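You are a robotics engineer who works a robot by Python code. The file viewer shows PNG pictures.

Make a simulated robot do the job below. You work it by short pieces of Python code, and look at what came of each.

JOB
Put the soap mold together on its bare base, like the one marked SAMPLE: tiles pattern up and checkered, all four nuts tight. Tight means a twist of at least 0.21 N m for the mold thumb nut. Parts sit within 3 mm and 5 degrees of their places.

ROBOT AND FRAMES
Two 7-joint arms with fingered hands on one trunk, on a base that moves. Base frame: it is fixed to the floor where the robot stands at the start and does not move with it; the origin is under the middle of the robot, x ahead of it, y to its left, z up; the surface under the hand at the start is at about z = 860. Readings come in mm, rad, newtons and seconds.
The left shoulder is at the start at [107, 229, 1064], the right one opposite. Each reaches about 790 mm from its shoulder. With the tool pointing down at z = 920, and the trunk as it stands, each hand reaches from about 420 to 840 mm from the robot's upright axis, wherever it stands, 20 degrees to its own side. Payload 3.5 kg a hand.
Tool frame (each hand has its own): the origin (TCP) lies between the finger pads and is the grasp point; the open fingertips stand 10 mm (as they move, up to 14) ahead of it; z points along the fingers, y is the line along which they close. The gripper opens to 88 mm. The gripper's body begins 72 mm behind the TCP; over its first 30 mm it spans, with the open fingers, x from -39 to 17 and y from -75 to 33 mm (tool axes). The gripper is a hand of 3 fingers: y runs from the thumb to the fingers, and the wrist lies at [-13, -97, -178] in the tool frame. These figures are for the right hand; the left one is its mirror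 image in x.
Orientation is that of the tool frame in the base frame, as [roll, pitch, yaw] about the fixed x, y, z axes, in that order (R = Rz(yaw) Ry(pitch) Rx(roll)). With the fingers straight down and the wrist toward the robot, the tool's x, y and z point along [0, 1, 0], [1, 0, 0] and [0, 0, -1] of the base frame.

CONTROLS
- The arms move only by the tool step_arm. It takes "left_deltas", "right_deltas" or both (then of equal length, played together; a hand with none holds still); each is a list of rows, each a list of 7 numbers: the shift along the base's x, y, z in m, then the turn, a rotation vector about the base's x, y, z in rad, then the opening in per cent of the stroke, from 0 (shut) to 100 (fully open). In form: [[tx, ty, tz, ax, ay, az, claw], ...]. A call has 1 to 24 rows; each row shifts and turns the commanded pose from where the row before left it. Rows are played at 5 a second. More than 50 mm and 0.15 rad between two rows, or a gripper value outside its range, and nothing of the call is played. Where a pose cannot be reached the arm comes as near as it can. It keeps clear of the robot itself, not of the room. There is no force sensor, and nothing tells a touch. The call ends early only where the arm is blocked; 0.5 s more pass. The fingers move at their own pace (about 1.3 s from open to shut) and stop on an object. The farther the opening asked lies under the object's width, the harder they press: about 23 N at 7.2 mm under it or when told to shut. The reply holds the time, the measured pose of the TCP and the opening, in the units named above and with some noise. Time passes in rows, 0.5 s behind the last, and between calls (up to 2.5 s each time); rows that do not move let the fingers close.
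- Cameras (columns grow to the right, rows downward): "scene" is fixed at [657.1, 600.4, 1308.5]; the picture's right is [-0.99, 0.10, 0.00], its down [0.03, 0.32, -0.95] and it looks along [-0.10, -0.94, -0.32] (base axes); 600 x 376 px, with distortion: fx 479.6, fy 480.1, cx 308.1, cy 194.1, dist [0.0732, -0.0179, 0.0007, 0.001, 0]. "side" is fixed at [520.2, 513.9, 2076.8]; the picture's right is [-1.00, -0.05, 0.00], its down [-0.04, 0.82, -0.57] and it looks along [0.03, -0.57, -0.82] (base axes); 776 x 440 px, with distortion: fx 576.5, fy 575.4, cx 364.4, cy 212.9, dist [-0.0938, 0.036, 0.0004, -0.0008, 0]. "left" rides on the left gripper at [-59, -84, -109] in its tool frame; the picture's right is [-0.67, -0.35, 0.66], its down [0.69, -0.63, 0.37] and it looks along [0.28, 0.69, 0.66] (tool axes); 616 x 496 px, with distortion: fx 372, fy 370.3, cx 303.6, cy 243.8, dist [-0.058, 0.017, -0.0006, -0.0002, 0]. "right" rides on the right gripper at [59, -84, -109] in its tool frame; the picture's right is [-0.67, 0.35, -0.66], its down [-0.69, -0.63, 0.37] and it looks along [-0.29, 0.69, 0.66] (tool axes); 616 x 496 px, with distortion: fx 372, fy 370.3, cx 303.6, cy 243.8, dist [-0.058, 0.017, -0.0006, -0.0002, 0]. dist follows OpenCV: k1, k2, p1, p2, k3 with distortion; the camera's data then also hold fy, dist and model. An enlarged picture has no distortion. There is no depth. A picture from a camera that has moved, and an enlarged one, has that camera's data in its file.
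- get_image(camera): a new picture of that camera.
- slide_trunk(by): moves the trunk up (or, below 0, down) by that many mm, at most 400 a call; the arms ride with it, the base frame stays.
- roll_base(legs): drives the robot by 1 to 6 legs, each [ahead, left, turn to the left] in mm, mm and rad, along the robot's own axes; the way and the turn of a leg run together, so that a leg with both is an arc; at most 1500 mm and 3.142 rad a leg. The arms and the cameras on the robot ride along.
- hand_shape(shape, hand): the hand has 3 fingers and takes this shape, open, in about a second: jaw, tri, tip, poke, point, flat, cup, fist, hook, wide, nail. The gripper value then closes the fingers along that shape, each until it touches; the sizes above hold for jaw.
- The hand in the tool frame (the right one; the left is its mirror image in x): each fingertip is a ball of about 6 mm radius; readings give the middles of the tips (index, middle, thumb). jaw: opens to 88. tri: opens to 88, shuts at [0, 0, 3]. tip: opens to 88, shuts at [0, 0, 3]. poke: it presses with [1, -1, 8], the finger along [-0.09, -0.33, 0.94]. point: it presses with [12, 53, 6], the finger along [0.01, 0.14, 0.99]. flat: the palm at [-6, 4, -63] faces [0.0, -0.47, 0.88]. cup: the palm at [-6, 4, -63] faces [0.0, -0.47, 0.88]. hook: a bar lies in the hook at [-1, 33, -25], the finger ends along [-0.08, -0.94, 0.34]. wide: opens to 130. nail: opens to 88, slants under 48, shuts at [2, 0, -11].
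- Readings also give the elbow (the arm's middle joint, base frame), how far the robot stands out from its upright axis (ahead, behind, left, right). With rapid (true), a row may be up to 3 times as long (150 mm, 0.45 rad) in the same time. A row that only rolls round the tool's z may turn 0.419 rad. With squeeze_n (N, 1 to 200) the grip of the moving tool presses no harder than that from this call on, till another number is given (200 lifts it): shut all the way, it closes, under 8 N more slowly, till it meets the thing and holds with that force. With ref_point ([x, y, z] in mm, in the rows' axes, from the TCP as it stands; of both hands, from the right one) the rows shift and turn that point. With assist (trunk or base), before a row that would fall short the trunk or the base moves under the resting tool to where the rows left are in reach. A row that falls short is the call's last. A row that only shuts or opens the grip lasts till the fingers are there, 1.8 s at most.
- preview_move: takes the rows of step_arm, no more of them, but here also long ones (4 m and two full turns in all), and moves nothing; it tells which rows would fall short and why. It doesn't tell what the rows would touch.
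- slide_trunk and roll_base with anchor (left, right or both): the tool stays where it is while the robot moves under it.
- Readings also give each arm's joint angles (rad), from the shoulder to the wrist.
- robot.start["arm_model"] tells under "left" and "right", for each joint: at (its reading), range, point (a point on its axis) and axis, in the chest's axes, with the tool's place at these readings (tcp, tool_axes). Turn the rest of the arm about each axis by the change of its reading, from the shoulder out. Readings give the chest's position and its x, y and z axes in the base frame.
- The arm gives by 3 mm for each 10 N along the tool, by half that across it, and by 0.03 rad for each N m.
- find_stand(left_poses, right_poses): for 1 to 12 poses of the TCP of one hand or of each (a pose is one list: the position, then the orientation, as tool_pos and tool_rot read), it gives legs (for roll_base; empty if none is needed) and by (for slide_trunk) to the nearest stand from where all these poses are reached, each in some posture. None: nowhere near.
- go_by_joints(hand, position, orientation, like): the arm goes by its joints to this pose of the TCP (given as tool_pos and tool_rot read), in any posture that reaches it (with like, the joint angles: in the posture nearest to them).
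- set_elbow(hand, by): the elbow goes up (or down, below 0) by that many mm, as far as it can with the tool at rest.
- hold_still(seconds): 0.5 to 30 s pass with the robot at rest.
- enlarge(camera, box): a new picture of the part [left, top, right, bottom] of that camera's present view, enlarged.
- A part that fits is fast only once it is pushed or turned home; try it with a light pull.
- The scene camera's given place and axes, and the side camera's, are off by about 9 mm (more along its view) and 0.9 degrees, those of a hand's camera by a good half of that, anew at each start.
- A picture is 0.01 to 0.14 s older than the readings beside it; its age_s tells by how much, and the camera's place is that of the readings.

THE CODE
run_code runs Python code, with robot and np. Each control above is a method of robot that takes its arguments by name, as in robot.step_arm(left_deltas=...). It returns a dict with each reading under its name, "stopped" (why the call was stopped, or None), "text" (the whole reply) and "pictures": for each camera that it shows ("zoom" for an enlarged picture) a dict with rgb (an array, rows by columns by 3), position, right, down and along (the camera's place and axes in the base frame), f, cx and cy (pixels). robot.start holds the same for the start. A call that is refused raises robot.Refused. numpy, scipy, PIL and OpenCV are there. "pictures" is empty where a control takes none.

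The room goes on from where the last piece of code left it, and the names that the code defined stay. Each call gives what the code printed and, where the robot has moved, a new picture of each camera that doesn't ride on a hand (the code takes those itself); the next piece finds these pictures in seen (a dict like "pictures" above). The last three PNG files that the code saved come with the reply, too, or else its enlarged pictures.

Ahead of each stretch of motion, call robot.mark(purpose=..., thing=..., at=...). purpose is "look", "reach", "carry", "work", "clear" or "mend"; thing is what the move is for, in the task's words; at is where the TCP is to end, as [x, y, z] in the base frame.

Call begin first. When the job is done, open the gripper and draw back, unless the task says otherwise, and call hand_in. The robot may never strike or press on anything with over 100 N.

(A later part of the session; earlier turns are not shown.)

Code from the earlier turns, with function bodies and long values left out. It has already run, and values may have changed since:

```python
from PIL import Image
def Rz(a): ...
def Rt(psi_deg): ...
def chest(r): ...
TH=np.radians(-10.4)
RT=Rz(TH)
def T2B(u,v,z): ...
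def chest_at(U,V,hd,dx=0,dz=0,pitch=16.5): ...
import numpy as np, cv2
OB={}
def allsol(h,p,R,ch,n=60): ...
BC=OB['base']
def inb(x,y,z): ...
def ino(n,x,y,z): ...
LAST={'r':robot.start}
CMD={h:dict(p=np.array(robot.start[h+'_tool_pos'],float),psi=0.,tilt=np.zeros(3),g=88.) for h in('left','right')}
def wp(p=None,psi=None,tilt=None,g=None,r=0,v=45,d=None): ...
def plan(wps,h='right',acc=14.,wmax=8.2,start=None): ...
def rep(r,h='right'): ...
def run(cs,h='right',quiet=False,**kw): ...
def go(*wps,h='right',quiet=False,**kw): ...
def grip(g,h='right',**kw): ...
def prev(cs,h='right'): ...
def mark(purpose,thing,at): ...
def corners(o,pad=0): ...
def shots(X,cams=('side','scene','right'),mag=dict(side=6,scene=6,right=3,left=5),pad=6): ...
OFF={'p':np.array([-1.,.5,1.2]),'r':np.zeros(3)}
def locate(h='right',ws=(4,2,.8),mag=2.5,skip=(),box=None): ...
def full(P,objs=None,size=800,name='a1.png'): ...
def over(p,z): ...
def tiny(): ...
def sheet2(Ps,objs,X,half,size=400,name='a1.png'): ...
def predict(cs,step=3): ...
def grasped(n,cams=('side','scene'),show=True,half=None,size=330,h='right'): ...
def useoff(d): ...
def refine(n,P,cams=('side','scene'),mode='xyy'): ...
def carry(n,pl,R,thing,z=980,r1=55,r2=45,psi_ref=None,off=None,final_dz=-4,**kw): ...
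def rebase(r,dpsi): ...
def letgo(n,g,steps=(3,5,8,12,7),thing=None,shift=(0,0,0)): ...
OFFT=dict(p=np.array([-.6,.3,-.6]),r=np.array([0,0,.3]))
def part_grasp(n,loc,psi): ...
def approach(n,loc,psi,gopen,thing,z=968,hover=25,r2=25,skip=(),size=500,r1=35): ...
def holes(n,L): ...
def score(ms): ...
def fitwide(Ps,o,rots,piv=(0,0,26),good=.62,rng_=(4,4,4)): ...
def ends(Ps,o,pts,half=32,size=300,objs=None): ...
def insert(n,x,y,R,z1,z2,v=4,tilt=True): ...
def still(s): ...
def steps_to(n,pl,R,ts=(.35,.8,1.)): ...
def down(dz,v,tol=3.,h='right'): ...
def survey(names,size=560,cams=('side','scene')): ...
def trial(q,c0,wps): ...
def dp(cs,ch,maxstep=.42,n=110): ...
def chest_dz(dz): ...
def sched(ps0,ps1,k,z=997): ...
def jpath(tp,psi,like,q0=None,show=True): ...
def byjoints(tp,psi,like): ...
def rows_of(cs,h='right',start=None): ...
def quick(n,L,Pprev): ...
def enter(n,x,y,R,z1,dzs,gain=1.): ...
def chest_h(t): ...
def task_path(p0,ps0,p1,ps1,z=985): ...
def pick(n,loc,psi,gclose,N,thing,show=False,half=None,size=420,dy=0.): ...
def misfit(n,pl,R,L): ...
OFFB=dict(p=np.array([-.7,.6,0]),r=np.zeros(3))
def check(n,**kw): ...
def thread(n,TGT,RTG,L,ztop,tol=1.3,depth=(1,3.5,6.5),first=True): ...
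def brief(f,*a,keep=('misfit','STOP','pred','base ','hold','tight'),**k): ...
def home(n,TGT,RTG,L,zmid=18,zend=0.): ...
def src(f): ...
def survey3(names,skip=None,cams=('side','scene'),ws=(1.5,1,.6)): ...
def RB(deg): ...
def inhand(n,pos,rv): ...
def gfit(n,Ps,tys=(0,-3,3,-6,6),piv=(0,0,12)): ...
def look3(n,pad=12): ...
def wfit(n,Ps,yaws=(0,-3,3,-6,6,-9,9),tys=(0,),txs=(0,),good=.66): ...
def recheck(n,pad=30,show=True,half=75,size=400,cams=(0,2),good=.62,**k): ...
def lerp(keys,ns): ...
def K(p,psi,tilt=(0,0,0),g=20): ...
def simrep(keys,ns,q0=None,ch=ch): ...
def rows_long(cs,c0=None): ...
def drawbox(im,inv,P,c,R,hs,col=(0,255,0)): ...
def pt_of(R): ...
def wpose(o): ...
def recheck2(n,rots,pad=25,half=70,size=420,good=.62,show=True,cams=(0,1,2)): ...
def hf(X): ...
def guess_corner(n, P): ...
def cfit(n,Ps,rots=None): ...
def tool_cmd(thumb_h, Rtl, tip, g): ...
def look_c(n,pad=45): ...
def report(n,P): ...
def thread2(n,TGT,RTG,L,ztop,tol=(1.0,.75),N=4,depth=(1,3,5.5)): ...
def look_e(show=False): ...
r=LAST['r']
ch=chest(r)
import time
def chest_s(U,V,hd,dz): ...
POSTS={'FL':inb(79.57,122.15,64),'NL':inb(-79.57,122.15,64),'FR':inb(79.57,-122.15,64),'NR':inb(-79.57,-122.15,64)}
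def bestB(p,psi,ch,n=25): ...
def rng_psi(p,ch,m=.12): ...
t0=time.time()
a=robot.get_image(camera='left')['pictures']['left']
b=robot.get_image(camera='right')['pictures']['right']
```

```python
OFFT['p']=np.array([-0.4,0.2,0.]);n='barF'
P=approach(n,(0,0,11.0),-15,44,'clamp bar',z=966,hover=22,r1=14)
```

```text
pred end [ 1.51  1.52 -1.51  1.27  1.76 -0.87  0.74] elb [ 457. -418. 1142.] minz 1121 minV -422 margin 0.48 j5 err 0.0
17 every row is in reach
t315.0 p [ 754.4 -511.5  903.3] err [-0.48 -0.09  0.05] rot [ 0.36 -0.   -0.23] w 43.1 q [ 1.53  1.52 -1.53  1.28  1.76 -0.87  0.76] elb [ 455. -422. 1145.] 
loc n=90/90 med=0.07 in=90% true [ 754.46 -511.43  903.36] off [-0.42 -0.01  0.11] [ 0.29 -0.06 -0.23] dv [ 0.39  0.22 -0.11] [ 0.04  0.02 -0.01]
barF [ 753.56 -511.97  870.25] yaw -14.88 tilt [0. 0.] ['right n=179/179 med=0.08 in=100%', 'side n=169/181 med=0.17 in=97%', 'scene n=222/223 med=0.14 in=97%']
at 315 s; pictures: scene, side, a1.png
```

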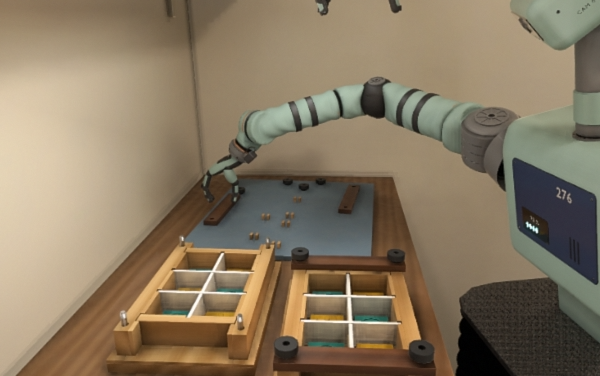

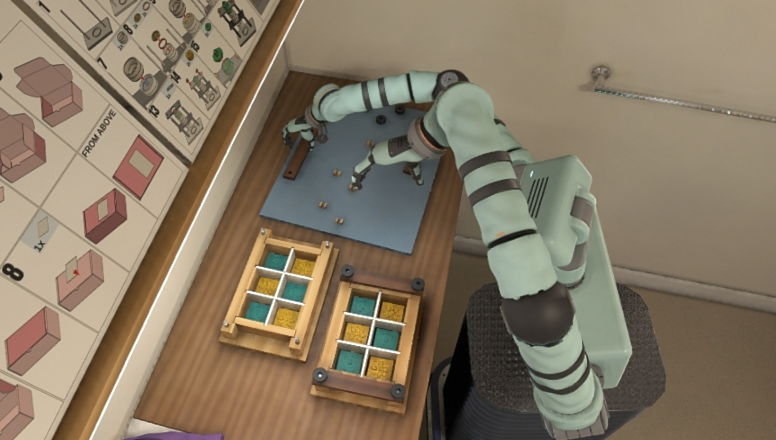

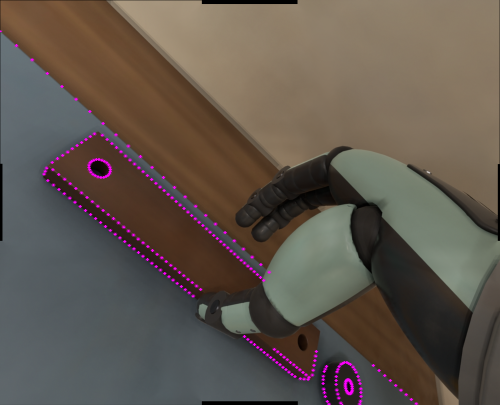

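```python
o=OB[n];g=part_grasp(n,(0,0,10.8),-14.9);mark('reach','clamp bar',g)
r=go(wp(g-OFF['p'],-14.9-OFF['r'][2],g=39.5,v=14));print(r['right_fingertips'])
Ps=look3(n,25);P=Ps[0];T=np.array([P['tp']+P['tR']@np.array(t_) for t_ in r['right_fingertips']]);print((T-o['p'])@o['R'])
sheet2([Ps[0],Ps[2]],[o],g,40,500)
```

```text
t316.1 p [ 754.6 -510.3  882.6] err [-0.12  0.82  1.66] rot [-0.21  0.09 -0.1 ] w 39.2 q [ 1.49  1.5  -1.54  1.28  1.72 -0.81  0.76] elb [ 459. -420. 1133.] 
[[5.0, 24.9, 4.6], [-8.8, 26.2, 3.0], [-0.3, -26.0, 2.1]]
loc n=81/81 med=0.08 in=91% true [ 754.22 -510.96  882.13] off [-0.5   0.16  1.19] [-0.22  0.   -0.14] dv [ 0.3  -0.23  0.34] [ 0.    0.09 -0.05]
[[ 25.27   6.16   7.29]
 [ 26.59  -7.63   8.94]
 [-25.62   0.81   9.76]]
at 316 s; pictures: scene, side, a1.png
```

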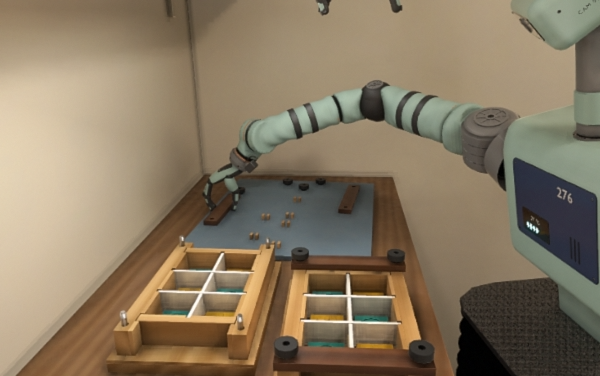

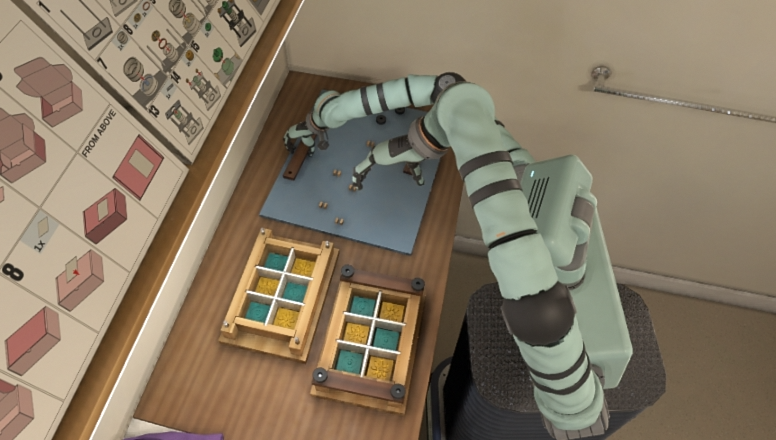

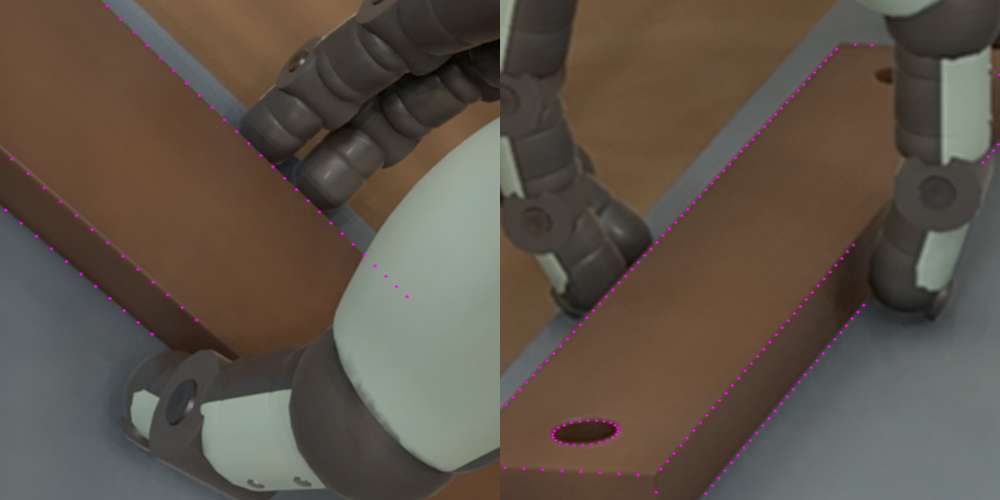

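```python
c0=CMD['right'];r=run([dict(c0,p=c0['p']+[0.4,-0.1,-1.7])]);r=grip(22,squeeze_n=7);r=still(0.8);print(r['right_fingertips'])
Ps=grasped(n,half=45,size=420);P=Ps[0];T=np.array([P['tp']+P['tR']@np.array(t_) for t_ in r['right_fingertips']]);print((T-o['p'])@o['R'])
```

```text
t316.7 p [ 754.7 -510.3  882.5] err [-0.42  0.92  3.26] rot [ 0.   -0.21 -0.04] w 39.5 q [ 1.48  1.5  -1.54  1.27  1.72 -0.81  0.75] elb [ 461. -420. 1138.] 
t317.4 p [ 754.4 -510.1  882.8] err [-0.72  1.12  3.56] rot [ 0.03 -0.1  -0.04] w 30.3 q [ 1.48  1.5  -1.53  1.27  1.72 -0.81  0.75] elb [ 460. -418. 1137.] 
t318.2 p [ 754.2 -510.   882.6] err [-0.92  1.22  3.36] rot [-0.06 -0.02 -0.04] w 28.0 q [ 1.48  1.5  -1.53  1.27  1.72 -0.81  0.75] elb [ 461. -419. 1135.] 
[[5.7, 17.8, 3.5], [-9.1, 19.6, 2.6], [0.3, -22.4, 1.9]]
loc n=81/81 med=0.10 in=95% true [ 754.45 -511.03  881.72] off [-0.67  0.19  2.48] [-0.01 -0.01 -0.03] dv [-0.84 -0.01  0.1 ] [-0.07  0.12 -0.06]
score 0.86 barF [ 752.83 -511.98  870.14] yaw -15.46 tilt [-0.07 -0.14] ['right n=168/168 med=0.03 in=100%', 'side n=150/152 med=0.09 in=98%', 'scene n=166/167 med=0.06 in=98%']
in hand [-1.33 -1.33 11.58] [-0.06 -0.13 -0.76]
[[ 19.05   7.28   8.05]
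 [ 21.05  -7.5    8.93]
 [-21.07   1.34   9.73]]
at 318 s; pictures: scene, side, a1.png
```

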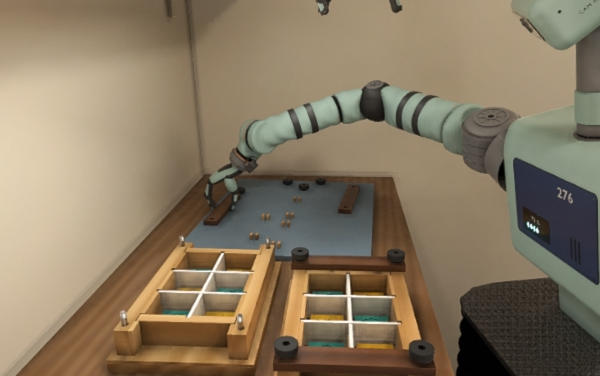

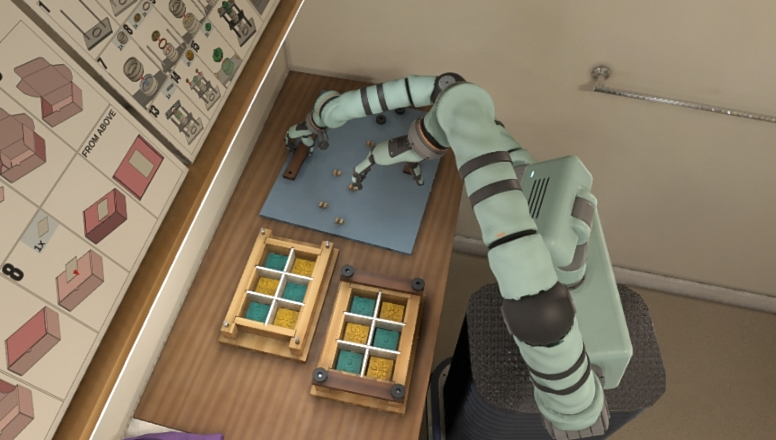

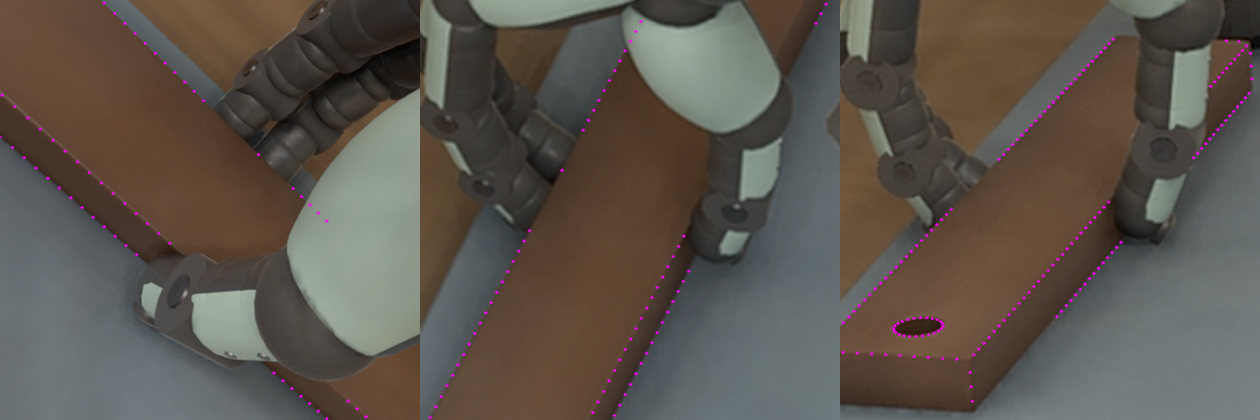

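```python
mark('carry','clamp bar',inb(0,122,52))
c0=CMD['right'];r=run([dict(c0,p=c0['p']+[0,0,d]) for d in (3,7,10.5)]);r=still(0.5);print(r['right_fingertips'])
Ps=recheck(n,half=45,size=420,cams=(0,1,2),yaws=(0,-2,2,-4),txs=(0,2,-2),tys=(0,4,-4));print(corners(o)[:,2]-870.25)
```

```text
t319.1 p [ 755.  -511.7  889.8] err [-0.12 -0.48  0.06] rot [-0.1   0.06 -0.21] w 27.8 q [ 1.5   1.51 -1.53  1.28  1.73 -0.83  0.76] elb [ 461. -418. 1139.] 
t319.6 p [ 755.3 -511.8  889.4] err [ 0.18 -0.58 -0.34] rot [-0.1   0.06 -0.21] w 27.8 q [ 1.5   1.51 -1.53  1.28  1.73 -0.83  0.76] elb [ 461. -418. 1139.] 
[[4.0, 19.0, 3.0], [-9.1, 19.6, 2.6], [0.3, -22.4, 1.9]]
loc n=73/85 med=0.09 in=85% true [ 754.55 -511.31  890.01] off [-0.57 -0.09  0.27] [-0.1   0.01 -0.1 ] dv [ 0.38 -0.05  0.48] [0.03 0.1  0.03]
[((0, 0, 0), np.float64(0.79))]
barF [ 753.   -512.23  878.34] yaw -15.87 tilt [-0.06  0.1 ] ['right n=180/180 med=0.07 in=100%', 'side n=152/155 med=0.11 in=99%', 'scene n=192/195 med=0.10 in=99%']
in hand [-1.26 -1.27 11.67] [ 0.04  0.12 -1.1 ]
IN BASE barF [  79.8  -423.52   -1.66] yaw -5.69 tilt [-0.05  0.1 ]
[ 8.21 19.93  8.01 19.73  8.16 19.87  7.96 19.67]
at 320 s; pictures: scene, side, a1.png
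```

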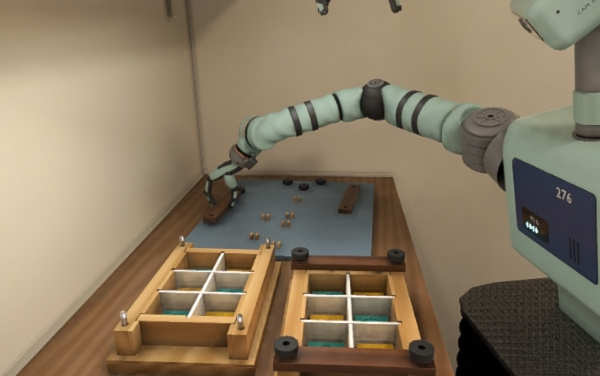

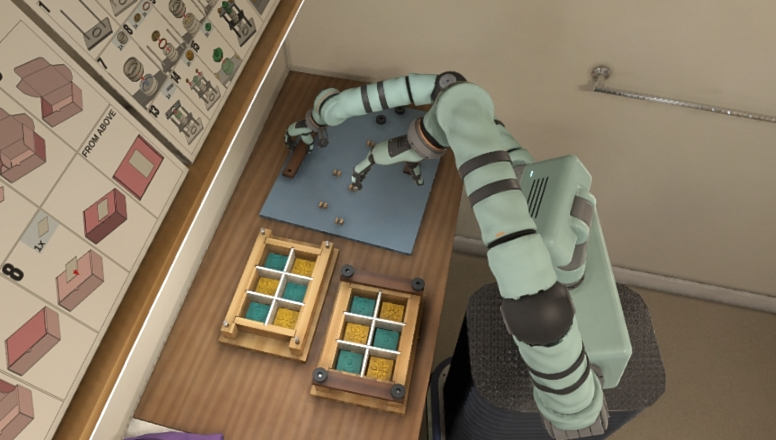

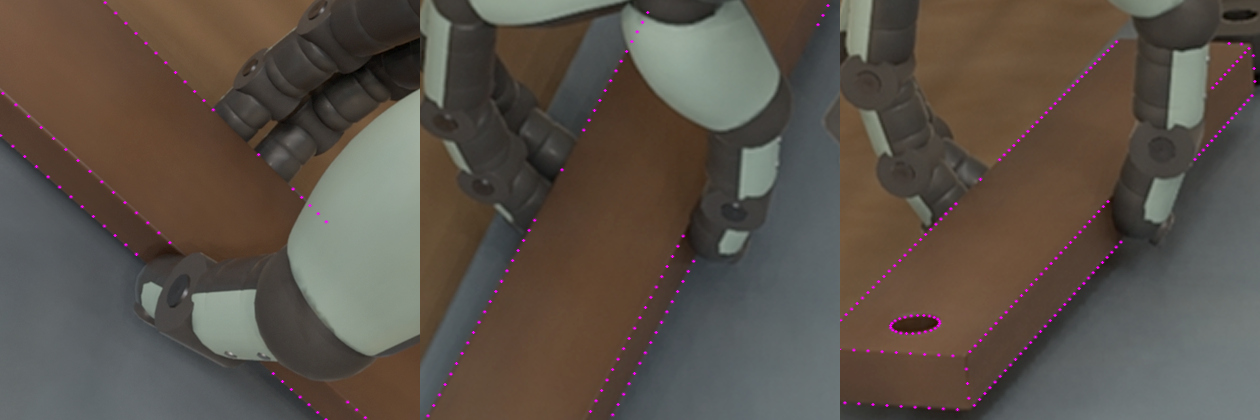

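```python
RTG=RB(90);TGT=(0.,122.15);BH=[(0,-79.57,0),(0,79.57,0)];OFFB['p']=np.array([-0.6,-0.4,0.])
r=carry(n,(*TGT,68),RTG,'clamp bar',z=971,r1=45,r2=10,final_dz=-28)
Ps=recheck(n,half=105,size=420,cams=(0,1,2),yaws=(0,-2,2,-4,4),txs=(0,2,-2),tys=(0,4,-4));print(misfit(n,(*TGT,0),RTG,BH))
```

```text
pred end [ 1.8   0.4  -1.17  0.65  2.37 -1.42 -0.41] elb [ 550. -110. 1116.] minz 1115 minV -421 margin 0.48 j5 err 0.0
17 every row is in reach
t323.6 p [770.6  41.5 961. ] err [0.2  0.72 1.32] rot [-0.02  0.04 -0.18] w 25.6 q [ 1.78  0.4  -1.13  0.66  2.33 -1.43 -0.4 ] elb [ 552. -110. 1114.] 
loc n=586/617 med=0.07 in=92% true [770.23  42.53 960.58] off [-0.17  1.75  0.91] [-0.14 -0.05 -0.26] dv [-0.62  0.2   1.9 ] [-0.2  -0.04 -0.03]
[((0, 0, 0), np.float64(0.53)), ((0, 0, -2), np.float64(0.39)), ((0, 0, 2), np.float64(0.84))]
barF [771.81  40.91 948.9 ] yaw 80.37 tilt [1.16 0.17] ['right n=176/176 med=0.05 in=99%', 'side n=218/220 med=0.11 in=97%', 'scene n=234/235 med=0.06 in=100%']
in hand [-1.8  -1.34 11.69] [ 1.27  0.15 -0.29]
IN BASE barF [  0.59 124.25  68.9 ] yaw 90.55 tilt [-0.18  1.16]
[[ 0.57  2.85 67.28]
 [ 0.61  1.34 70.52]]
at 324 s; pictures: scene, side, a1.png
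```

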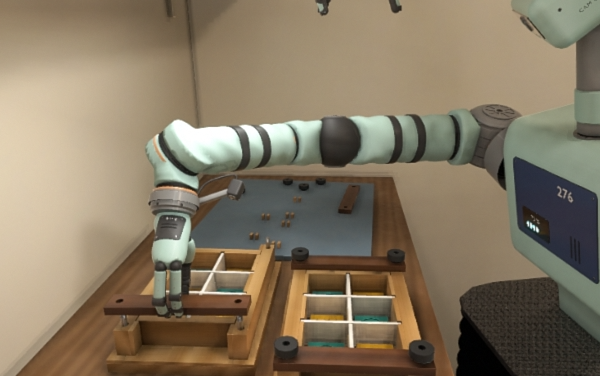

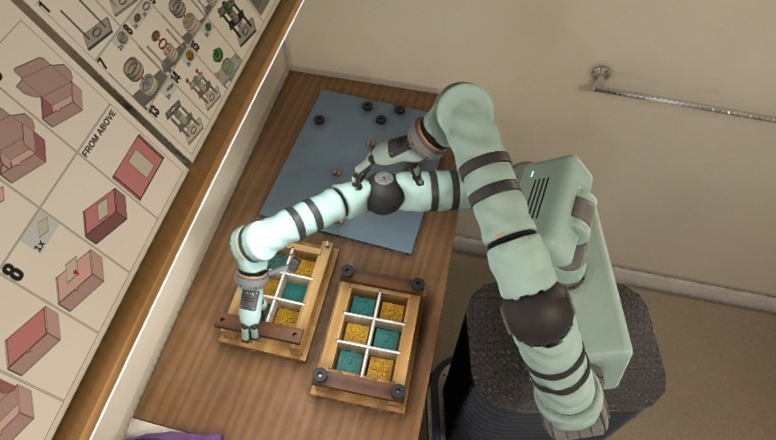

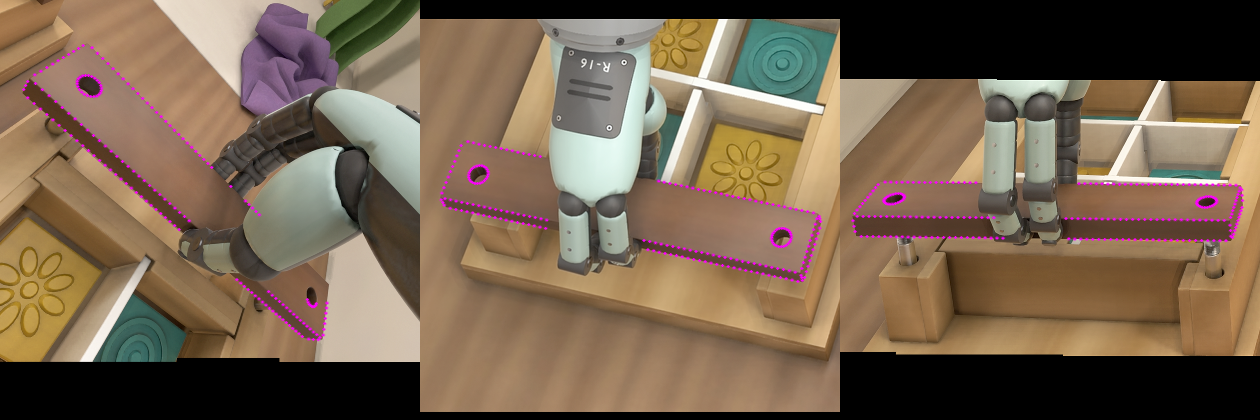

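```python
ok,Ps=brief(thread2,n,TGT,RTG,BH,60,tol=(.9,.9),keep=('misfit','in hand','STOP'));print(ok)
```

```text
in hand [-1.77 -1.28 11.73] [ 1.29  0.05 -0.4 ]
misfit [-1.12 -0.29 61.94 -1.12 -0.1  62.58] 0.78
in hand [-1.64 -1.22 11.74] [ 1.27  0.09 -0.83]
misfit [-0.07 -1.49 61.58 -0.06 -0.1  61.43] 0.82
in hand [-1.57 -1.23 11.7 ] [ 1.34  0.12 -0.95]
misfit [-0.09  0.   61.57 -0.09  0.4  61.67] 0.77
in hand [-1.53 -1.19 11.77] [ 1.45  0.15 -1.01]
misfit [ 0.03 -0.2  55.55  0.03 -1.1  56.19] 0.79
  last: ['t327.2 p [769.   39.4 947. ] err [-1.56 -0.06  0.05] rot [0.1  0.15 0.06] w 25.8 q [ 1.76  0.43 -1.17  0.73  2.32 -1.36 -0.42] elb [ 553. -124. 1112.] '] ['in hand [-1.53 -1.19 11.77] [ 1.45  0.15 -1.01]']
True
at 327 s; pictures: scene, side, a1.png
```

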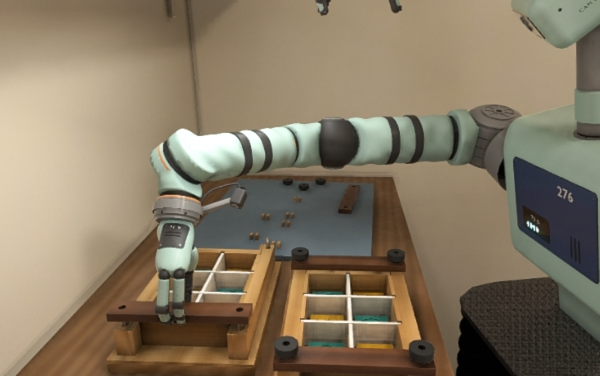

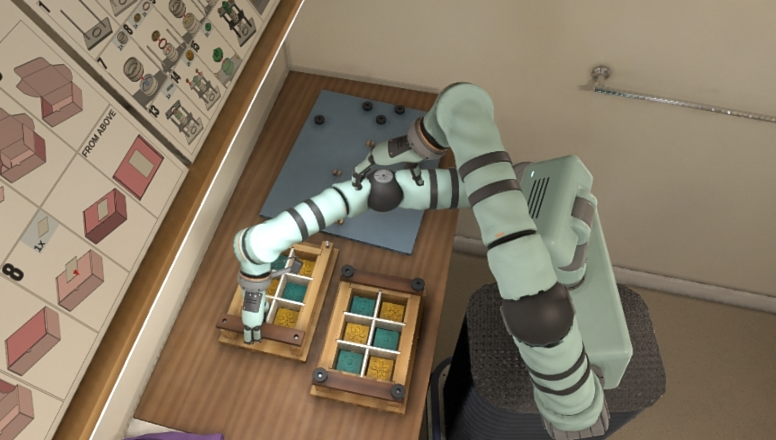

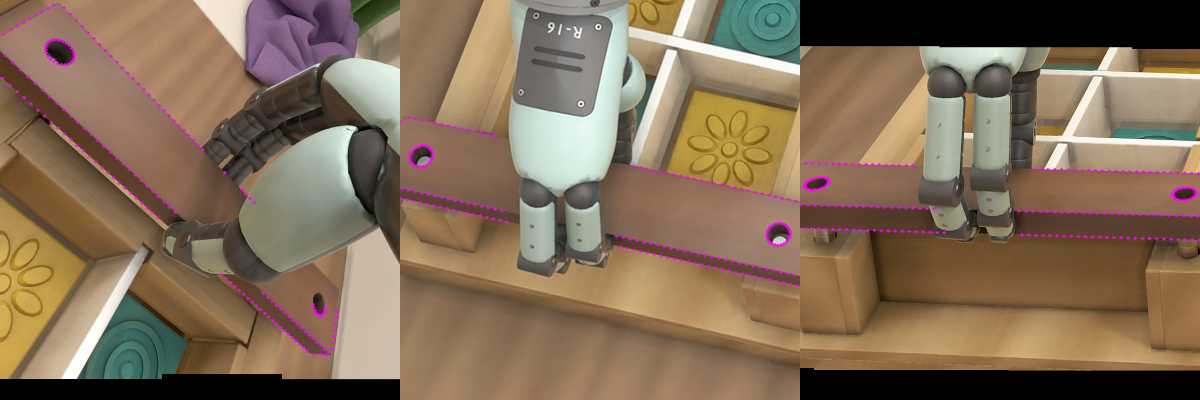

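```python
def look_b(L,show=False,half=100):
    Ps=brief(recheck,n,show=show,cams=(0,1,2),half=half,yaws=(0,-1.5,1.5),txs=(0,-2,2),tys=(0,3,-3),good=.68,keep=('in hand',));e=misfit(n,(*TGT,0),RTG,L);print('ends',e.ravel(),'%.2f'%OB[n]['score']);return e
def bar_home():
    enter(n,*TGT,RTG,54.6,(1.2,3.2,5.2),gain=.85);e=look_b(BH)
    assert e[:,2].max()<51 and abs(e[0,2]-e[1,2])<2.5,'caught'
    steps_to(n,(*TGT,40.2),RTG,ts=(.3,.7,.93,1.));return look_b(BH,True)
e=bar_home()
```

```text
corr [ 0.04  0.57 -1.28] -0.32 [-0.07 -0.22 -0.  ]
t328.4 p [770.1  41.3 940.3] err [-0.5   1.27 -0.17] rot [ 0.09 -0.09 -0.13] w 25.8 q [ 1.75  0.43 -1.17  0.75  2.29 -1.33 -0.42] elb [ 554. -123. 1107.] 
in hand [-1.56 -1.2  11.81] [ 1.32  0.22 -1.03]
  last: [] ['in hand [-1.56 -1.2  11.81] [ 1.32  0.22 -1.03]']
ends [ 0.09  0.29 48.9   0.09  0.75 48.  ] 0.77
step [-0.12 -0.51 -8.24] 0.16 [0.05 0.32 0.  ]
t329.5 p [769.2  39.2 931.6] err [-1.28 -0.32 -0.63] rot [ 0.15  0.27 -0.18] w 25.8 q [ 1.73  0.43 -1.17  0.74  2.29 -1.33 -0.43] elb [ 550. -124. 1101.] 
in hand [-1.48 -1.21 11.73] [ 1.11  0.3  -1.03]
  last: [] ['in hand [-1.48 -1.21 11.73] [ 1.11  0.3  -1.03]']
ends [-0.51 -0.51 40.43 -0.51 -0.07 40.48] 0.77
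at 330 s; pictures: scene, side, a1.png
```

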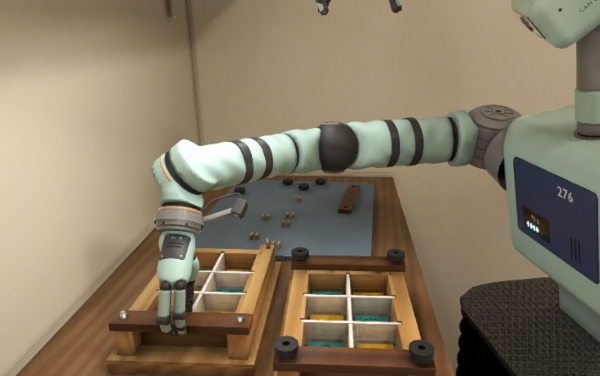

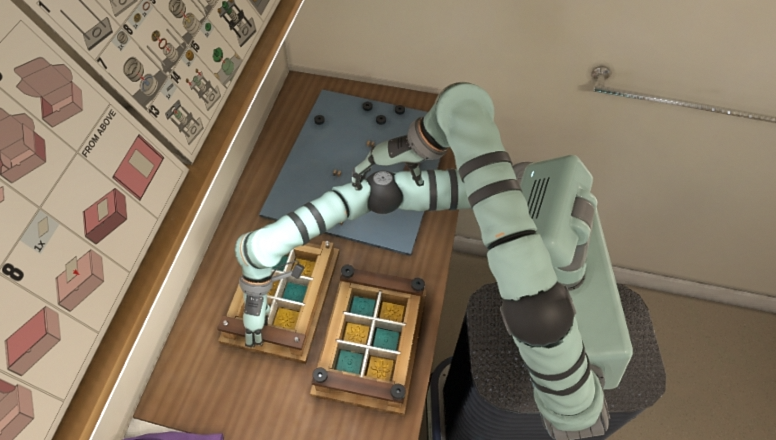

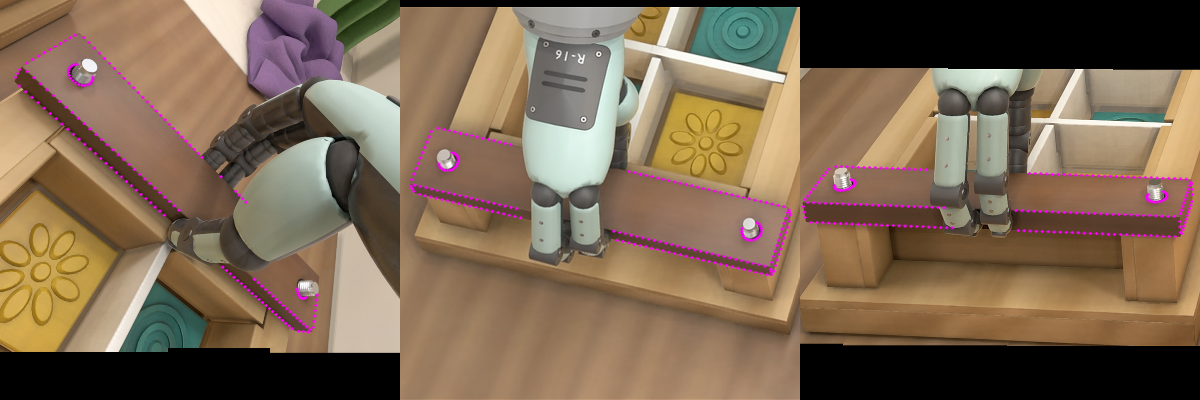

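```python
letgo(n,42,steps=(3,6,11,14,8),thing='clamp bar')
Ps=survey3(['barF','ldiv','sdivR','sdivL'],skip=['barF']);tiny()
for st in[(115,60,0,50),(115,60,-3,50),(115,40,0,50),(115,80,2,50),(115,80,2,20),(115,80,0,20),(105,60,3,50)]:
    c=chest_s(*st);print(st,'barN',[round(bestB(ino('barN',0,0,z),-18.3,c,40),2) for z in(11,50,100)],'place',[round(bestB(inb(0,-122,z),80,c,40),2) for z in(52,90)])
```

```text
t332.6 p [769.4  40.7 974. ] err [-1.08  1.18 -0.23] rot [ 0.15  0.27 -0.18] w 41.2 q [ 1.8   0.43 -1.14  0.71  2.33 -1.42 -0.38] elb [ 551. -120. 1123.] 
loc n=501/503 med=0.07 in=97% true [768.89  40.8  974.54] off [-1.6   1.28  0.31] [-0.08  0.27 -0.25] dv [-0.46  0.93  1.58] [-0.22 -0.04 -0.05]
barF   [ -0.26 121.35  40.45]   89.92 [-0.17  0.06] 0.76
ldiv   [-0.37  0.83  0.3 ]    0.02 [-0.08 -0.32] 0.93
sdivR  [-0.8  32.25  0.34]   89.43 [-0.74  0.05] 0.88
sdivL  [ -0.77 -32.82   0.37]   89.63 [-0.36  0.  ] 0.85
(115, 60, 0, 50) barN [np.float64(0.41), np.float64(0.35), np.float64(0.3)] place [np.float64(0.79), np.float64(0.72)]
(115, 60, -3, 50) barN [np.float64(0.49), np.float64(0.43), np.float64(0.39)] place [np.float64(0.71), np.float64(0.69)]
(115, 40, 0, 50) barN [np.float64(0.41), np.float64(0.35), np.float64(0.3)] place [np.float64(0.81), np.float64(0.75)]
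(115, 80, 2, 50) barN [np.float64(0.36), np.float64(0.3), np.float64(0.25)] place [np.float64(0.74), np.float64(0.67)]
(115, 80, 2, 20) barN [np.float64(0.26), np.float64(0.21), np.float64(0.18)] place [np.float64(0.58), np.float64(0.59)]
(115, 80, 0, 20) barN [np.float64(0.31), np.float64(0.26), np.float64(0.24)] place [np.float64(0.62), np.float64(0.6)]
(105, 60, 3, 50) barN [np.float64(0.36), np.float64(0.3), np.float64(0.24)] place [np.float64(0.78), np.float64(0.71)]
at 333 s; pictures: scene, side
```

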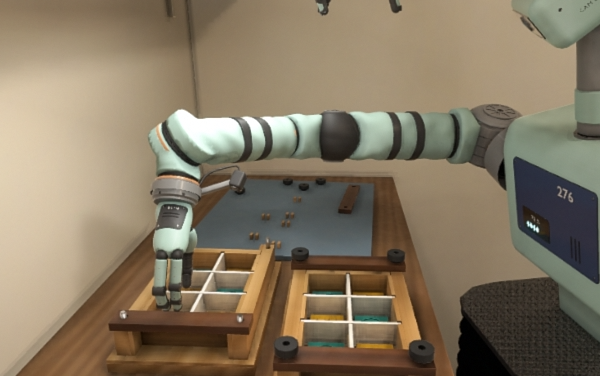

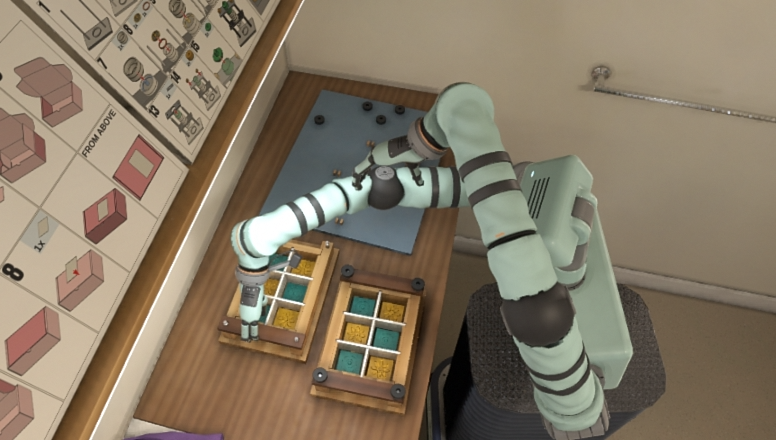

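```python
def leg_to(U,V,hd):
    x,y,h=LAST['r']['robot x, y, heading'];t_=T2B(U,V,0)[:2];h1=np.radians(hd)+TH;d=t_-[x,y];hm=(h+h1)/2
    return [float(d[0]*np.cos(hm)+d[1]*np.sin(hm)),float(-d[0]*np.sin(hm)+d[1]*np.cos(hm)),float(h1-h)]
def roll_to(U,V,hd):
    r0=LAST['r'];x0,y0,h0=r0['robot x, y, heading'];lg=leg_to(U,V,hd);print('leg',lg)
    r=robot.roll_base(legs=[lg]);LAST['r']=r;x1,y1,h1=r['robot x, y, heading'];print(r['stopped'],r['robot x, y, heading'],RT.T@[x1,y1,0],np.degrees(h1-TH))
    Q=Rz(h1-h0)
    for h in CMD:
        CMD[h]['p']=Q@(CMD[h]['p']-[x0,y0,0])+[x1,y1,0];CMD[h]['psi']+=np.degrees(h1-h0);CMD[h]['tilt']=Q@CMD[h]['tilt']
    rep(r);return r
print(RT.T@[117.7,-9.7,0],TH)
mark('reach','clamp bar',ino('barN',0,0,11.8))
r=roll_to(115,70,2);P=locate();full(P,size=500)
```

```text
[117.52  11.71   0.  ] -0.18151424220741028
leg [4.956644194737294, 58.13695692766744, -0.1866076571675237]
None [127.5, 47.8, -0.15] [116.78  70.03   0.  ] 1.8056330730376522
t334.2 p [775.5 -24.6 973.4] err [-2.33  2.55 -0.83] rot [-0.    0.19 -0.18] w 41.2 q [ 1.8   0.43 -1.14  0.71  2.33 -1.42 -0.38] elb [ 517. -141. 1120.] 
loc n=1202/1203 med=0.07 in=96% true [775.1  -24.5  974.54] off [-2.73  2.66  0.31] [ 0.16  0.18 -0.16] dv [-1.23  0.69  0.14] [-0.02  0.02  0.07]
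at 334 s; pictures: scene, side, a1.png
```

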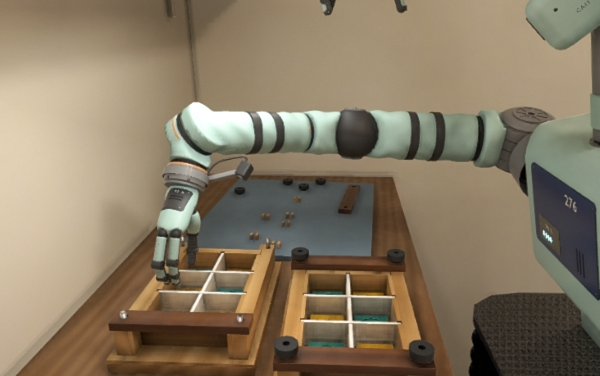

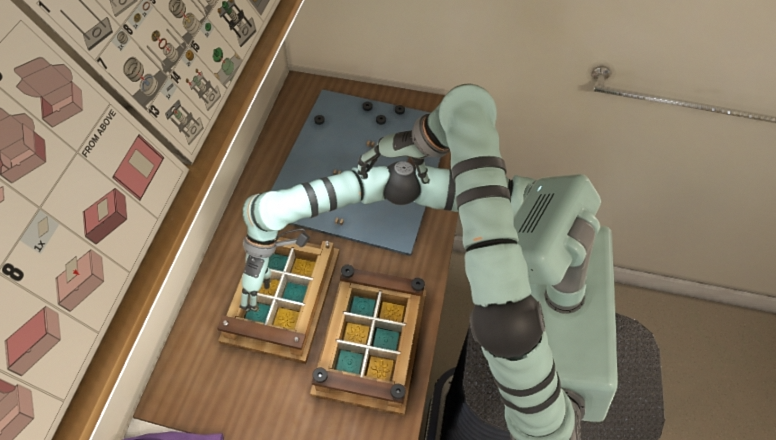

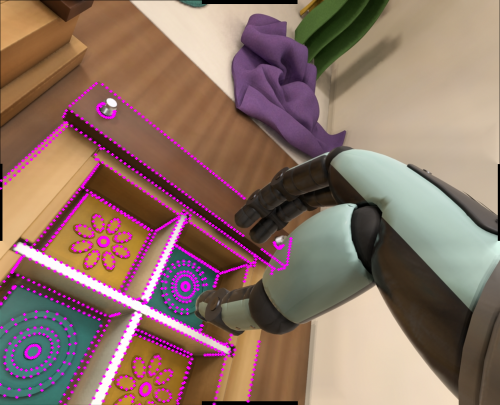

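```python
CMD['right']['p']=CMD['right']['p']+[-1.1,1.4,0];n='barN';o=OB[n]
useoff(OFFT);g=part_grasp(n,(0,0,11.8),-18.3);mark('reach','clamp bar',g)
cs=plan([wp(over(g-OFF['p'],972),-18.3,np.zeros(3),g=44,r=45),wp(g+[0,0,22]-OFF['p'])]);predict(cs);assert prev(cs)
r=run(cs);P=locate(skip=[n]);refine(n,P);full(P,size=500)
```

```text
pred end [ 1.37  2.25 -1.64  2.03  1.73 -0.53  0.48] elb [ 164. -434. 1212.] minz 1121 minV -444 margin 0.27 j2 err 0.0
18 every row is in reach
t338.6 p [ 429.6 -542.8  903.1] err [-1.71  0.09 -0.95] rot [ 0.19 -0.34 -0.08] w 42.6 q [ 1.33  2.25 -1.61  2.04  1.72 -0.51  0.5 ] elb [ 164. -436. 1212.] 
loc n=118/119 med=0.14 in=91% true [ 429.39 -542.84  903.86] off [-1.92  0.05 -0.19] [ 0.23 -0.22 -0.12] dv [-1.19  0.14  0.45] [-0.04  0.01  0.03]
barN [ 430.34 -543.66  870.25] yaw -18.34 tilt [0. 0.] ['right n=177/177 med=0.04 in=99%', 'side n=83/94 med=0.16 in=90%', 'scene n=242/243 med=0.20 in=79%']
at 339 s; pictures: scene, side, a1.png
```

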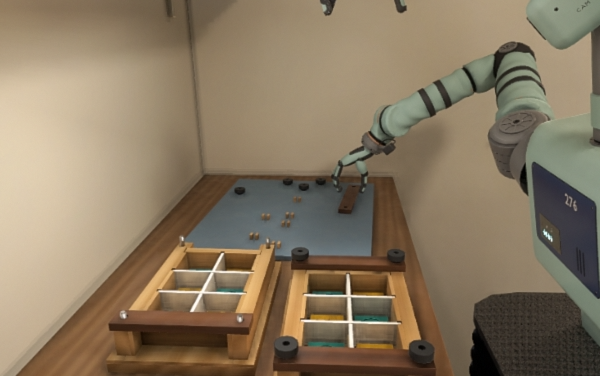

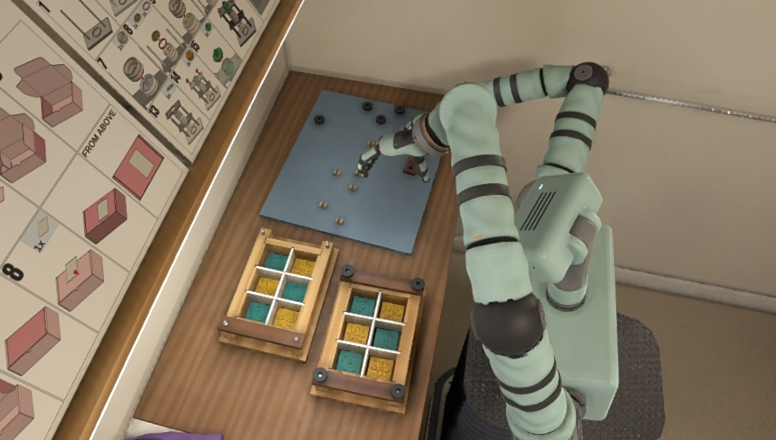

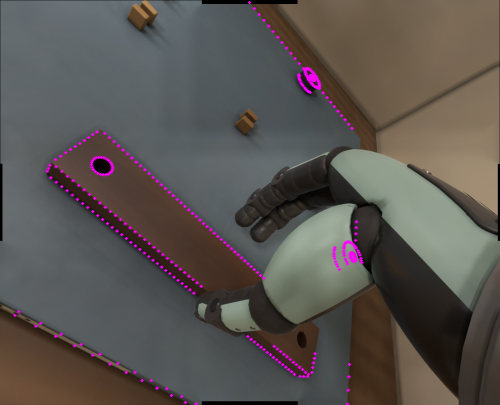

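```python
PM=shots(corners(BC,10),('side','scene'))
SN0=np.array([inb(-135,-110,60),inb(-135,140,60),inb(-300,-110,60),inb(-300,140,60)])
PSm=shots(np.vstack([SN0+[30,30,20],SN0-[30,30,20]]),('side','scene'))
Ppost=[shots(np.array([POSTS[k]+[12,12,8],POSTS[k]-[12,12,18]]),('scene',))[0] for k in POSTS]
g=part_grasp(n,(0,0,11.0),-18.34);mark('reach','clamp bar',g)
r=go(wp(g-OFF['p'],-18.34-OFF['r'][2],g=39.5,v=14));r=grip(22,squeeze_n=7);r=still(0.8);print(r['right_fingertips'])
Ps=grasped(n,show=False);assert o['score']>.6 and o['hand'][0][2]<12.4
mark('carry','clamp bar',inb(0,-122,52))
c0=CMD['right'];r=run([dict(c0,p=c0['p']+[0,0,d]) for d in (2.5,6,9)])
Ps=recheck(n,half=100,size=420,cams=(0,2),yaws=(0,-2,2,-4),txs=(0,2,-2),tys=(0,4,-4));print(corners(o)[:,2]-870.25)
```

```text
t339.6 p [ 431.2 -544.   881.9] err [-1.85 -1.07  0.46] rot [ 0.19 -0.34 -0.16] w 39.4 q [ 1.29  2.21 -1.64  2.03  1.61 -0.43  0.57] elb [ 174. -438. 1213.] 
t340.5 p [ 430.9 -543.7  882. ] err [-2.15 -0.77  0.56] rot [ 0.23 -0.23 -0.16] w 27.1 q [ 1.29  2.21 -1.64  2.03  1.61 -0.44  0.57] elb [ 174. -438. 1213.] 
t341.3 p [ 430.9 -543.9  881.5] err [-2.15 -0.97  0.06] rot [ 0.19 -0.34 -0.16] w 27.9 q [ 1.29  2.21 -1.64  2.03  1.6  -0.43  0.57] elb [ 174. -438. 1213.] 
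[[5.3, 18.1, 3.0], [-8.8, 19.8, 2.7], [0.4, -21.7, 1.2]]
loc n=118/118 med=0.13 in=87% true [ 431.04 -543.    881.71] off [-2.01 -0.08  0.27] [ 0.23 -0.28 -0.23] dv [-0.19 -0.69  0.74] [-0.13  0.   -0.02]
score 0.65 barN [ 429.12 -542.98  870.65] yaw -18.59 tilt [0.07 0.84] ['right n=173/173 med=0.04 in=89%', 'side n=84/93 med=0.11 in=96%', 'scene n=191/194 med=0.20 in=81%']
in hand [-0.64 -1.87 11.05] [-0.23  1.03 -0.14]
t342.2 p [ 431.4 -543.4  890.6] err [-1.65 -0.47  0.16] rot [ 0.19 -0.34 -0.16] w 27.8 q [ 1.35  2.22 -1.67  2.03  1.64 -0.48  0.55] elb [ 170. -437. 1208.] 
loc n=116/117 med=0.17 in=85% true [ 431.29 -542.87  889.88] off [-1.76  0.05 -0.56] [ 0.2  -0.26 -0.23] dv [ 0.5  -0.59  0.89] [-0.01  0.08 -0.05]
[((0, 0, 0), np.float64(0.65))]
barN [ 429.47 -543.14  878.58] yaw -18.55 tilt [-0.36  1.08] ['right n=175/175 med=0.06 in=100%', 'side n=80/90 med=0.10 in=92%', 'scene n=193/193 med=0.21 in=80%']
in hand [-0.88 -1.68 11.29] [-0.62  1.26 -0.1 ]
IN BASE barN [-233.18 -511.1    -1.42] yaw -8.37 tilt [-0.19  1.12]
[ 9.22 20.93  8.05 19.76  8.62 20.33  7.45 19.16]
at 342 s; pictures: scene, side, a1.png
```

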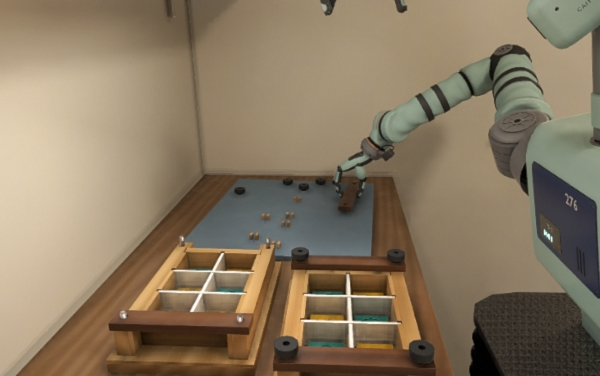

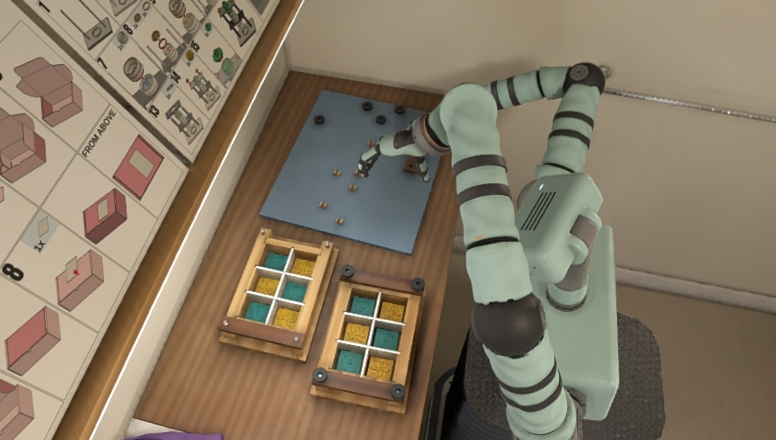

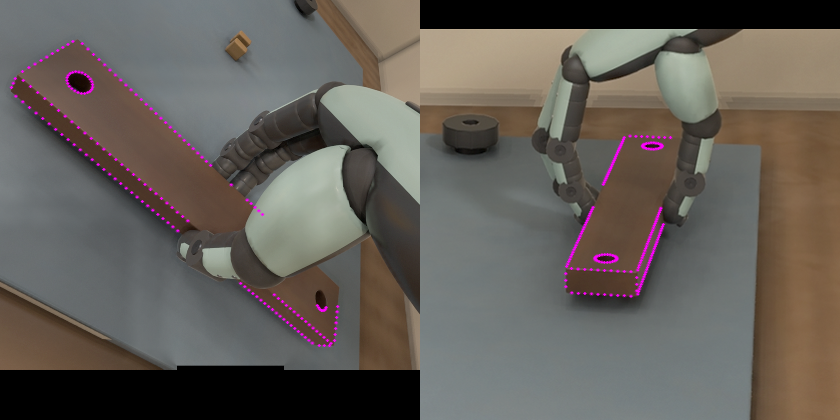

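```python
RTG=RB(90);TGT=(0.,-122.15);OFFB['p']=np.array([-1.0,0.3,0.])
r=carry(n,(*TGT,67),RTG,'clamp bar',z=971,r1=50,r2=10,final_dz=-27)
Ps=recheck(n,half=105,size=420,cams=(0,1,2),yaws=(0,-2,2,-4,4),txs=(0,2,-2),tys=(0,4,-4));print(misfit(n,(*TGT,0),RTG,BH))
```

```text
pred end [ 1.69  0.86 -1.28  0.94  2.71 -1.58 -0.7 ] elb [ 497. -269. 1124.] minz 1124 minV -447 margin 0.14 j5 err 0.0
17 every row is in reach
t346.6 p [ 726.2 -201.4  958.3] err [-2.01 -1.14 -0.03] rot [ 0.3   0.19 -0.33] w 25.8 q [ 1.62  0.85 -1.11  0.96  2.6  -1.65 -0.62] elb [ 495. -274. 1108.] 
loc n=1121/1420 med=0.12 in=91% true [ 725.13 -200.3   958.09] off [-3.07 -0.04 -0.24] [ 0.25  0.11 -0.31] dv [-1.62 -0.51 -0.04] [-0.11  0.18 -0.06]
[((0, 0, 0), np.float64(0.84))]
barN [ 726.36 -202.15  946.08] yaw 78.76 tilt [-1.18 -0.34] ['right n=173/174 med=0.03 in=100%', 'side n=220/226 med=0.06 in=96%', 'scene n=236/241 med=0.08 in=99%']
in hand [-1.7  -1.91 11.94] [-1.97  1.15 -0.84]
IN BASE barN [  -1.21 -123.02   66.08] yaw 88.93 tilt [ 0.32 -1.18]
[[-1.24 -2.36 67.72]
 [-1.18  0.62 64.45]]
at 347 s; pictures: scene, side, a1.png
```

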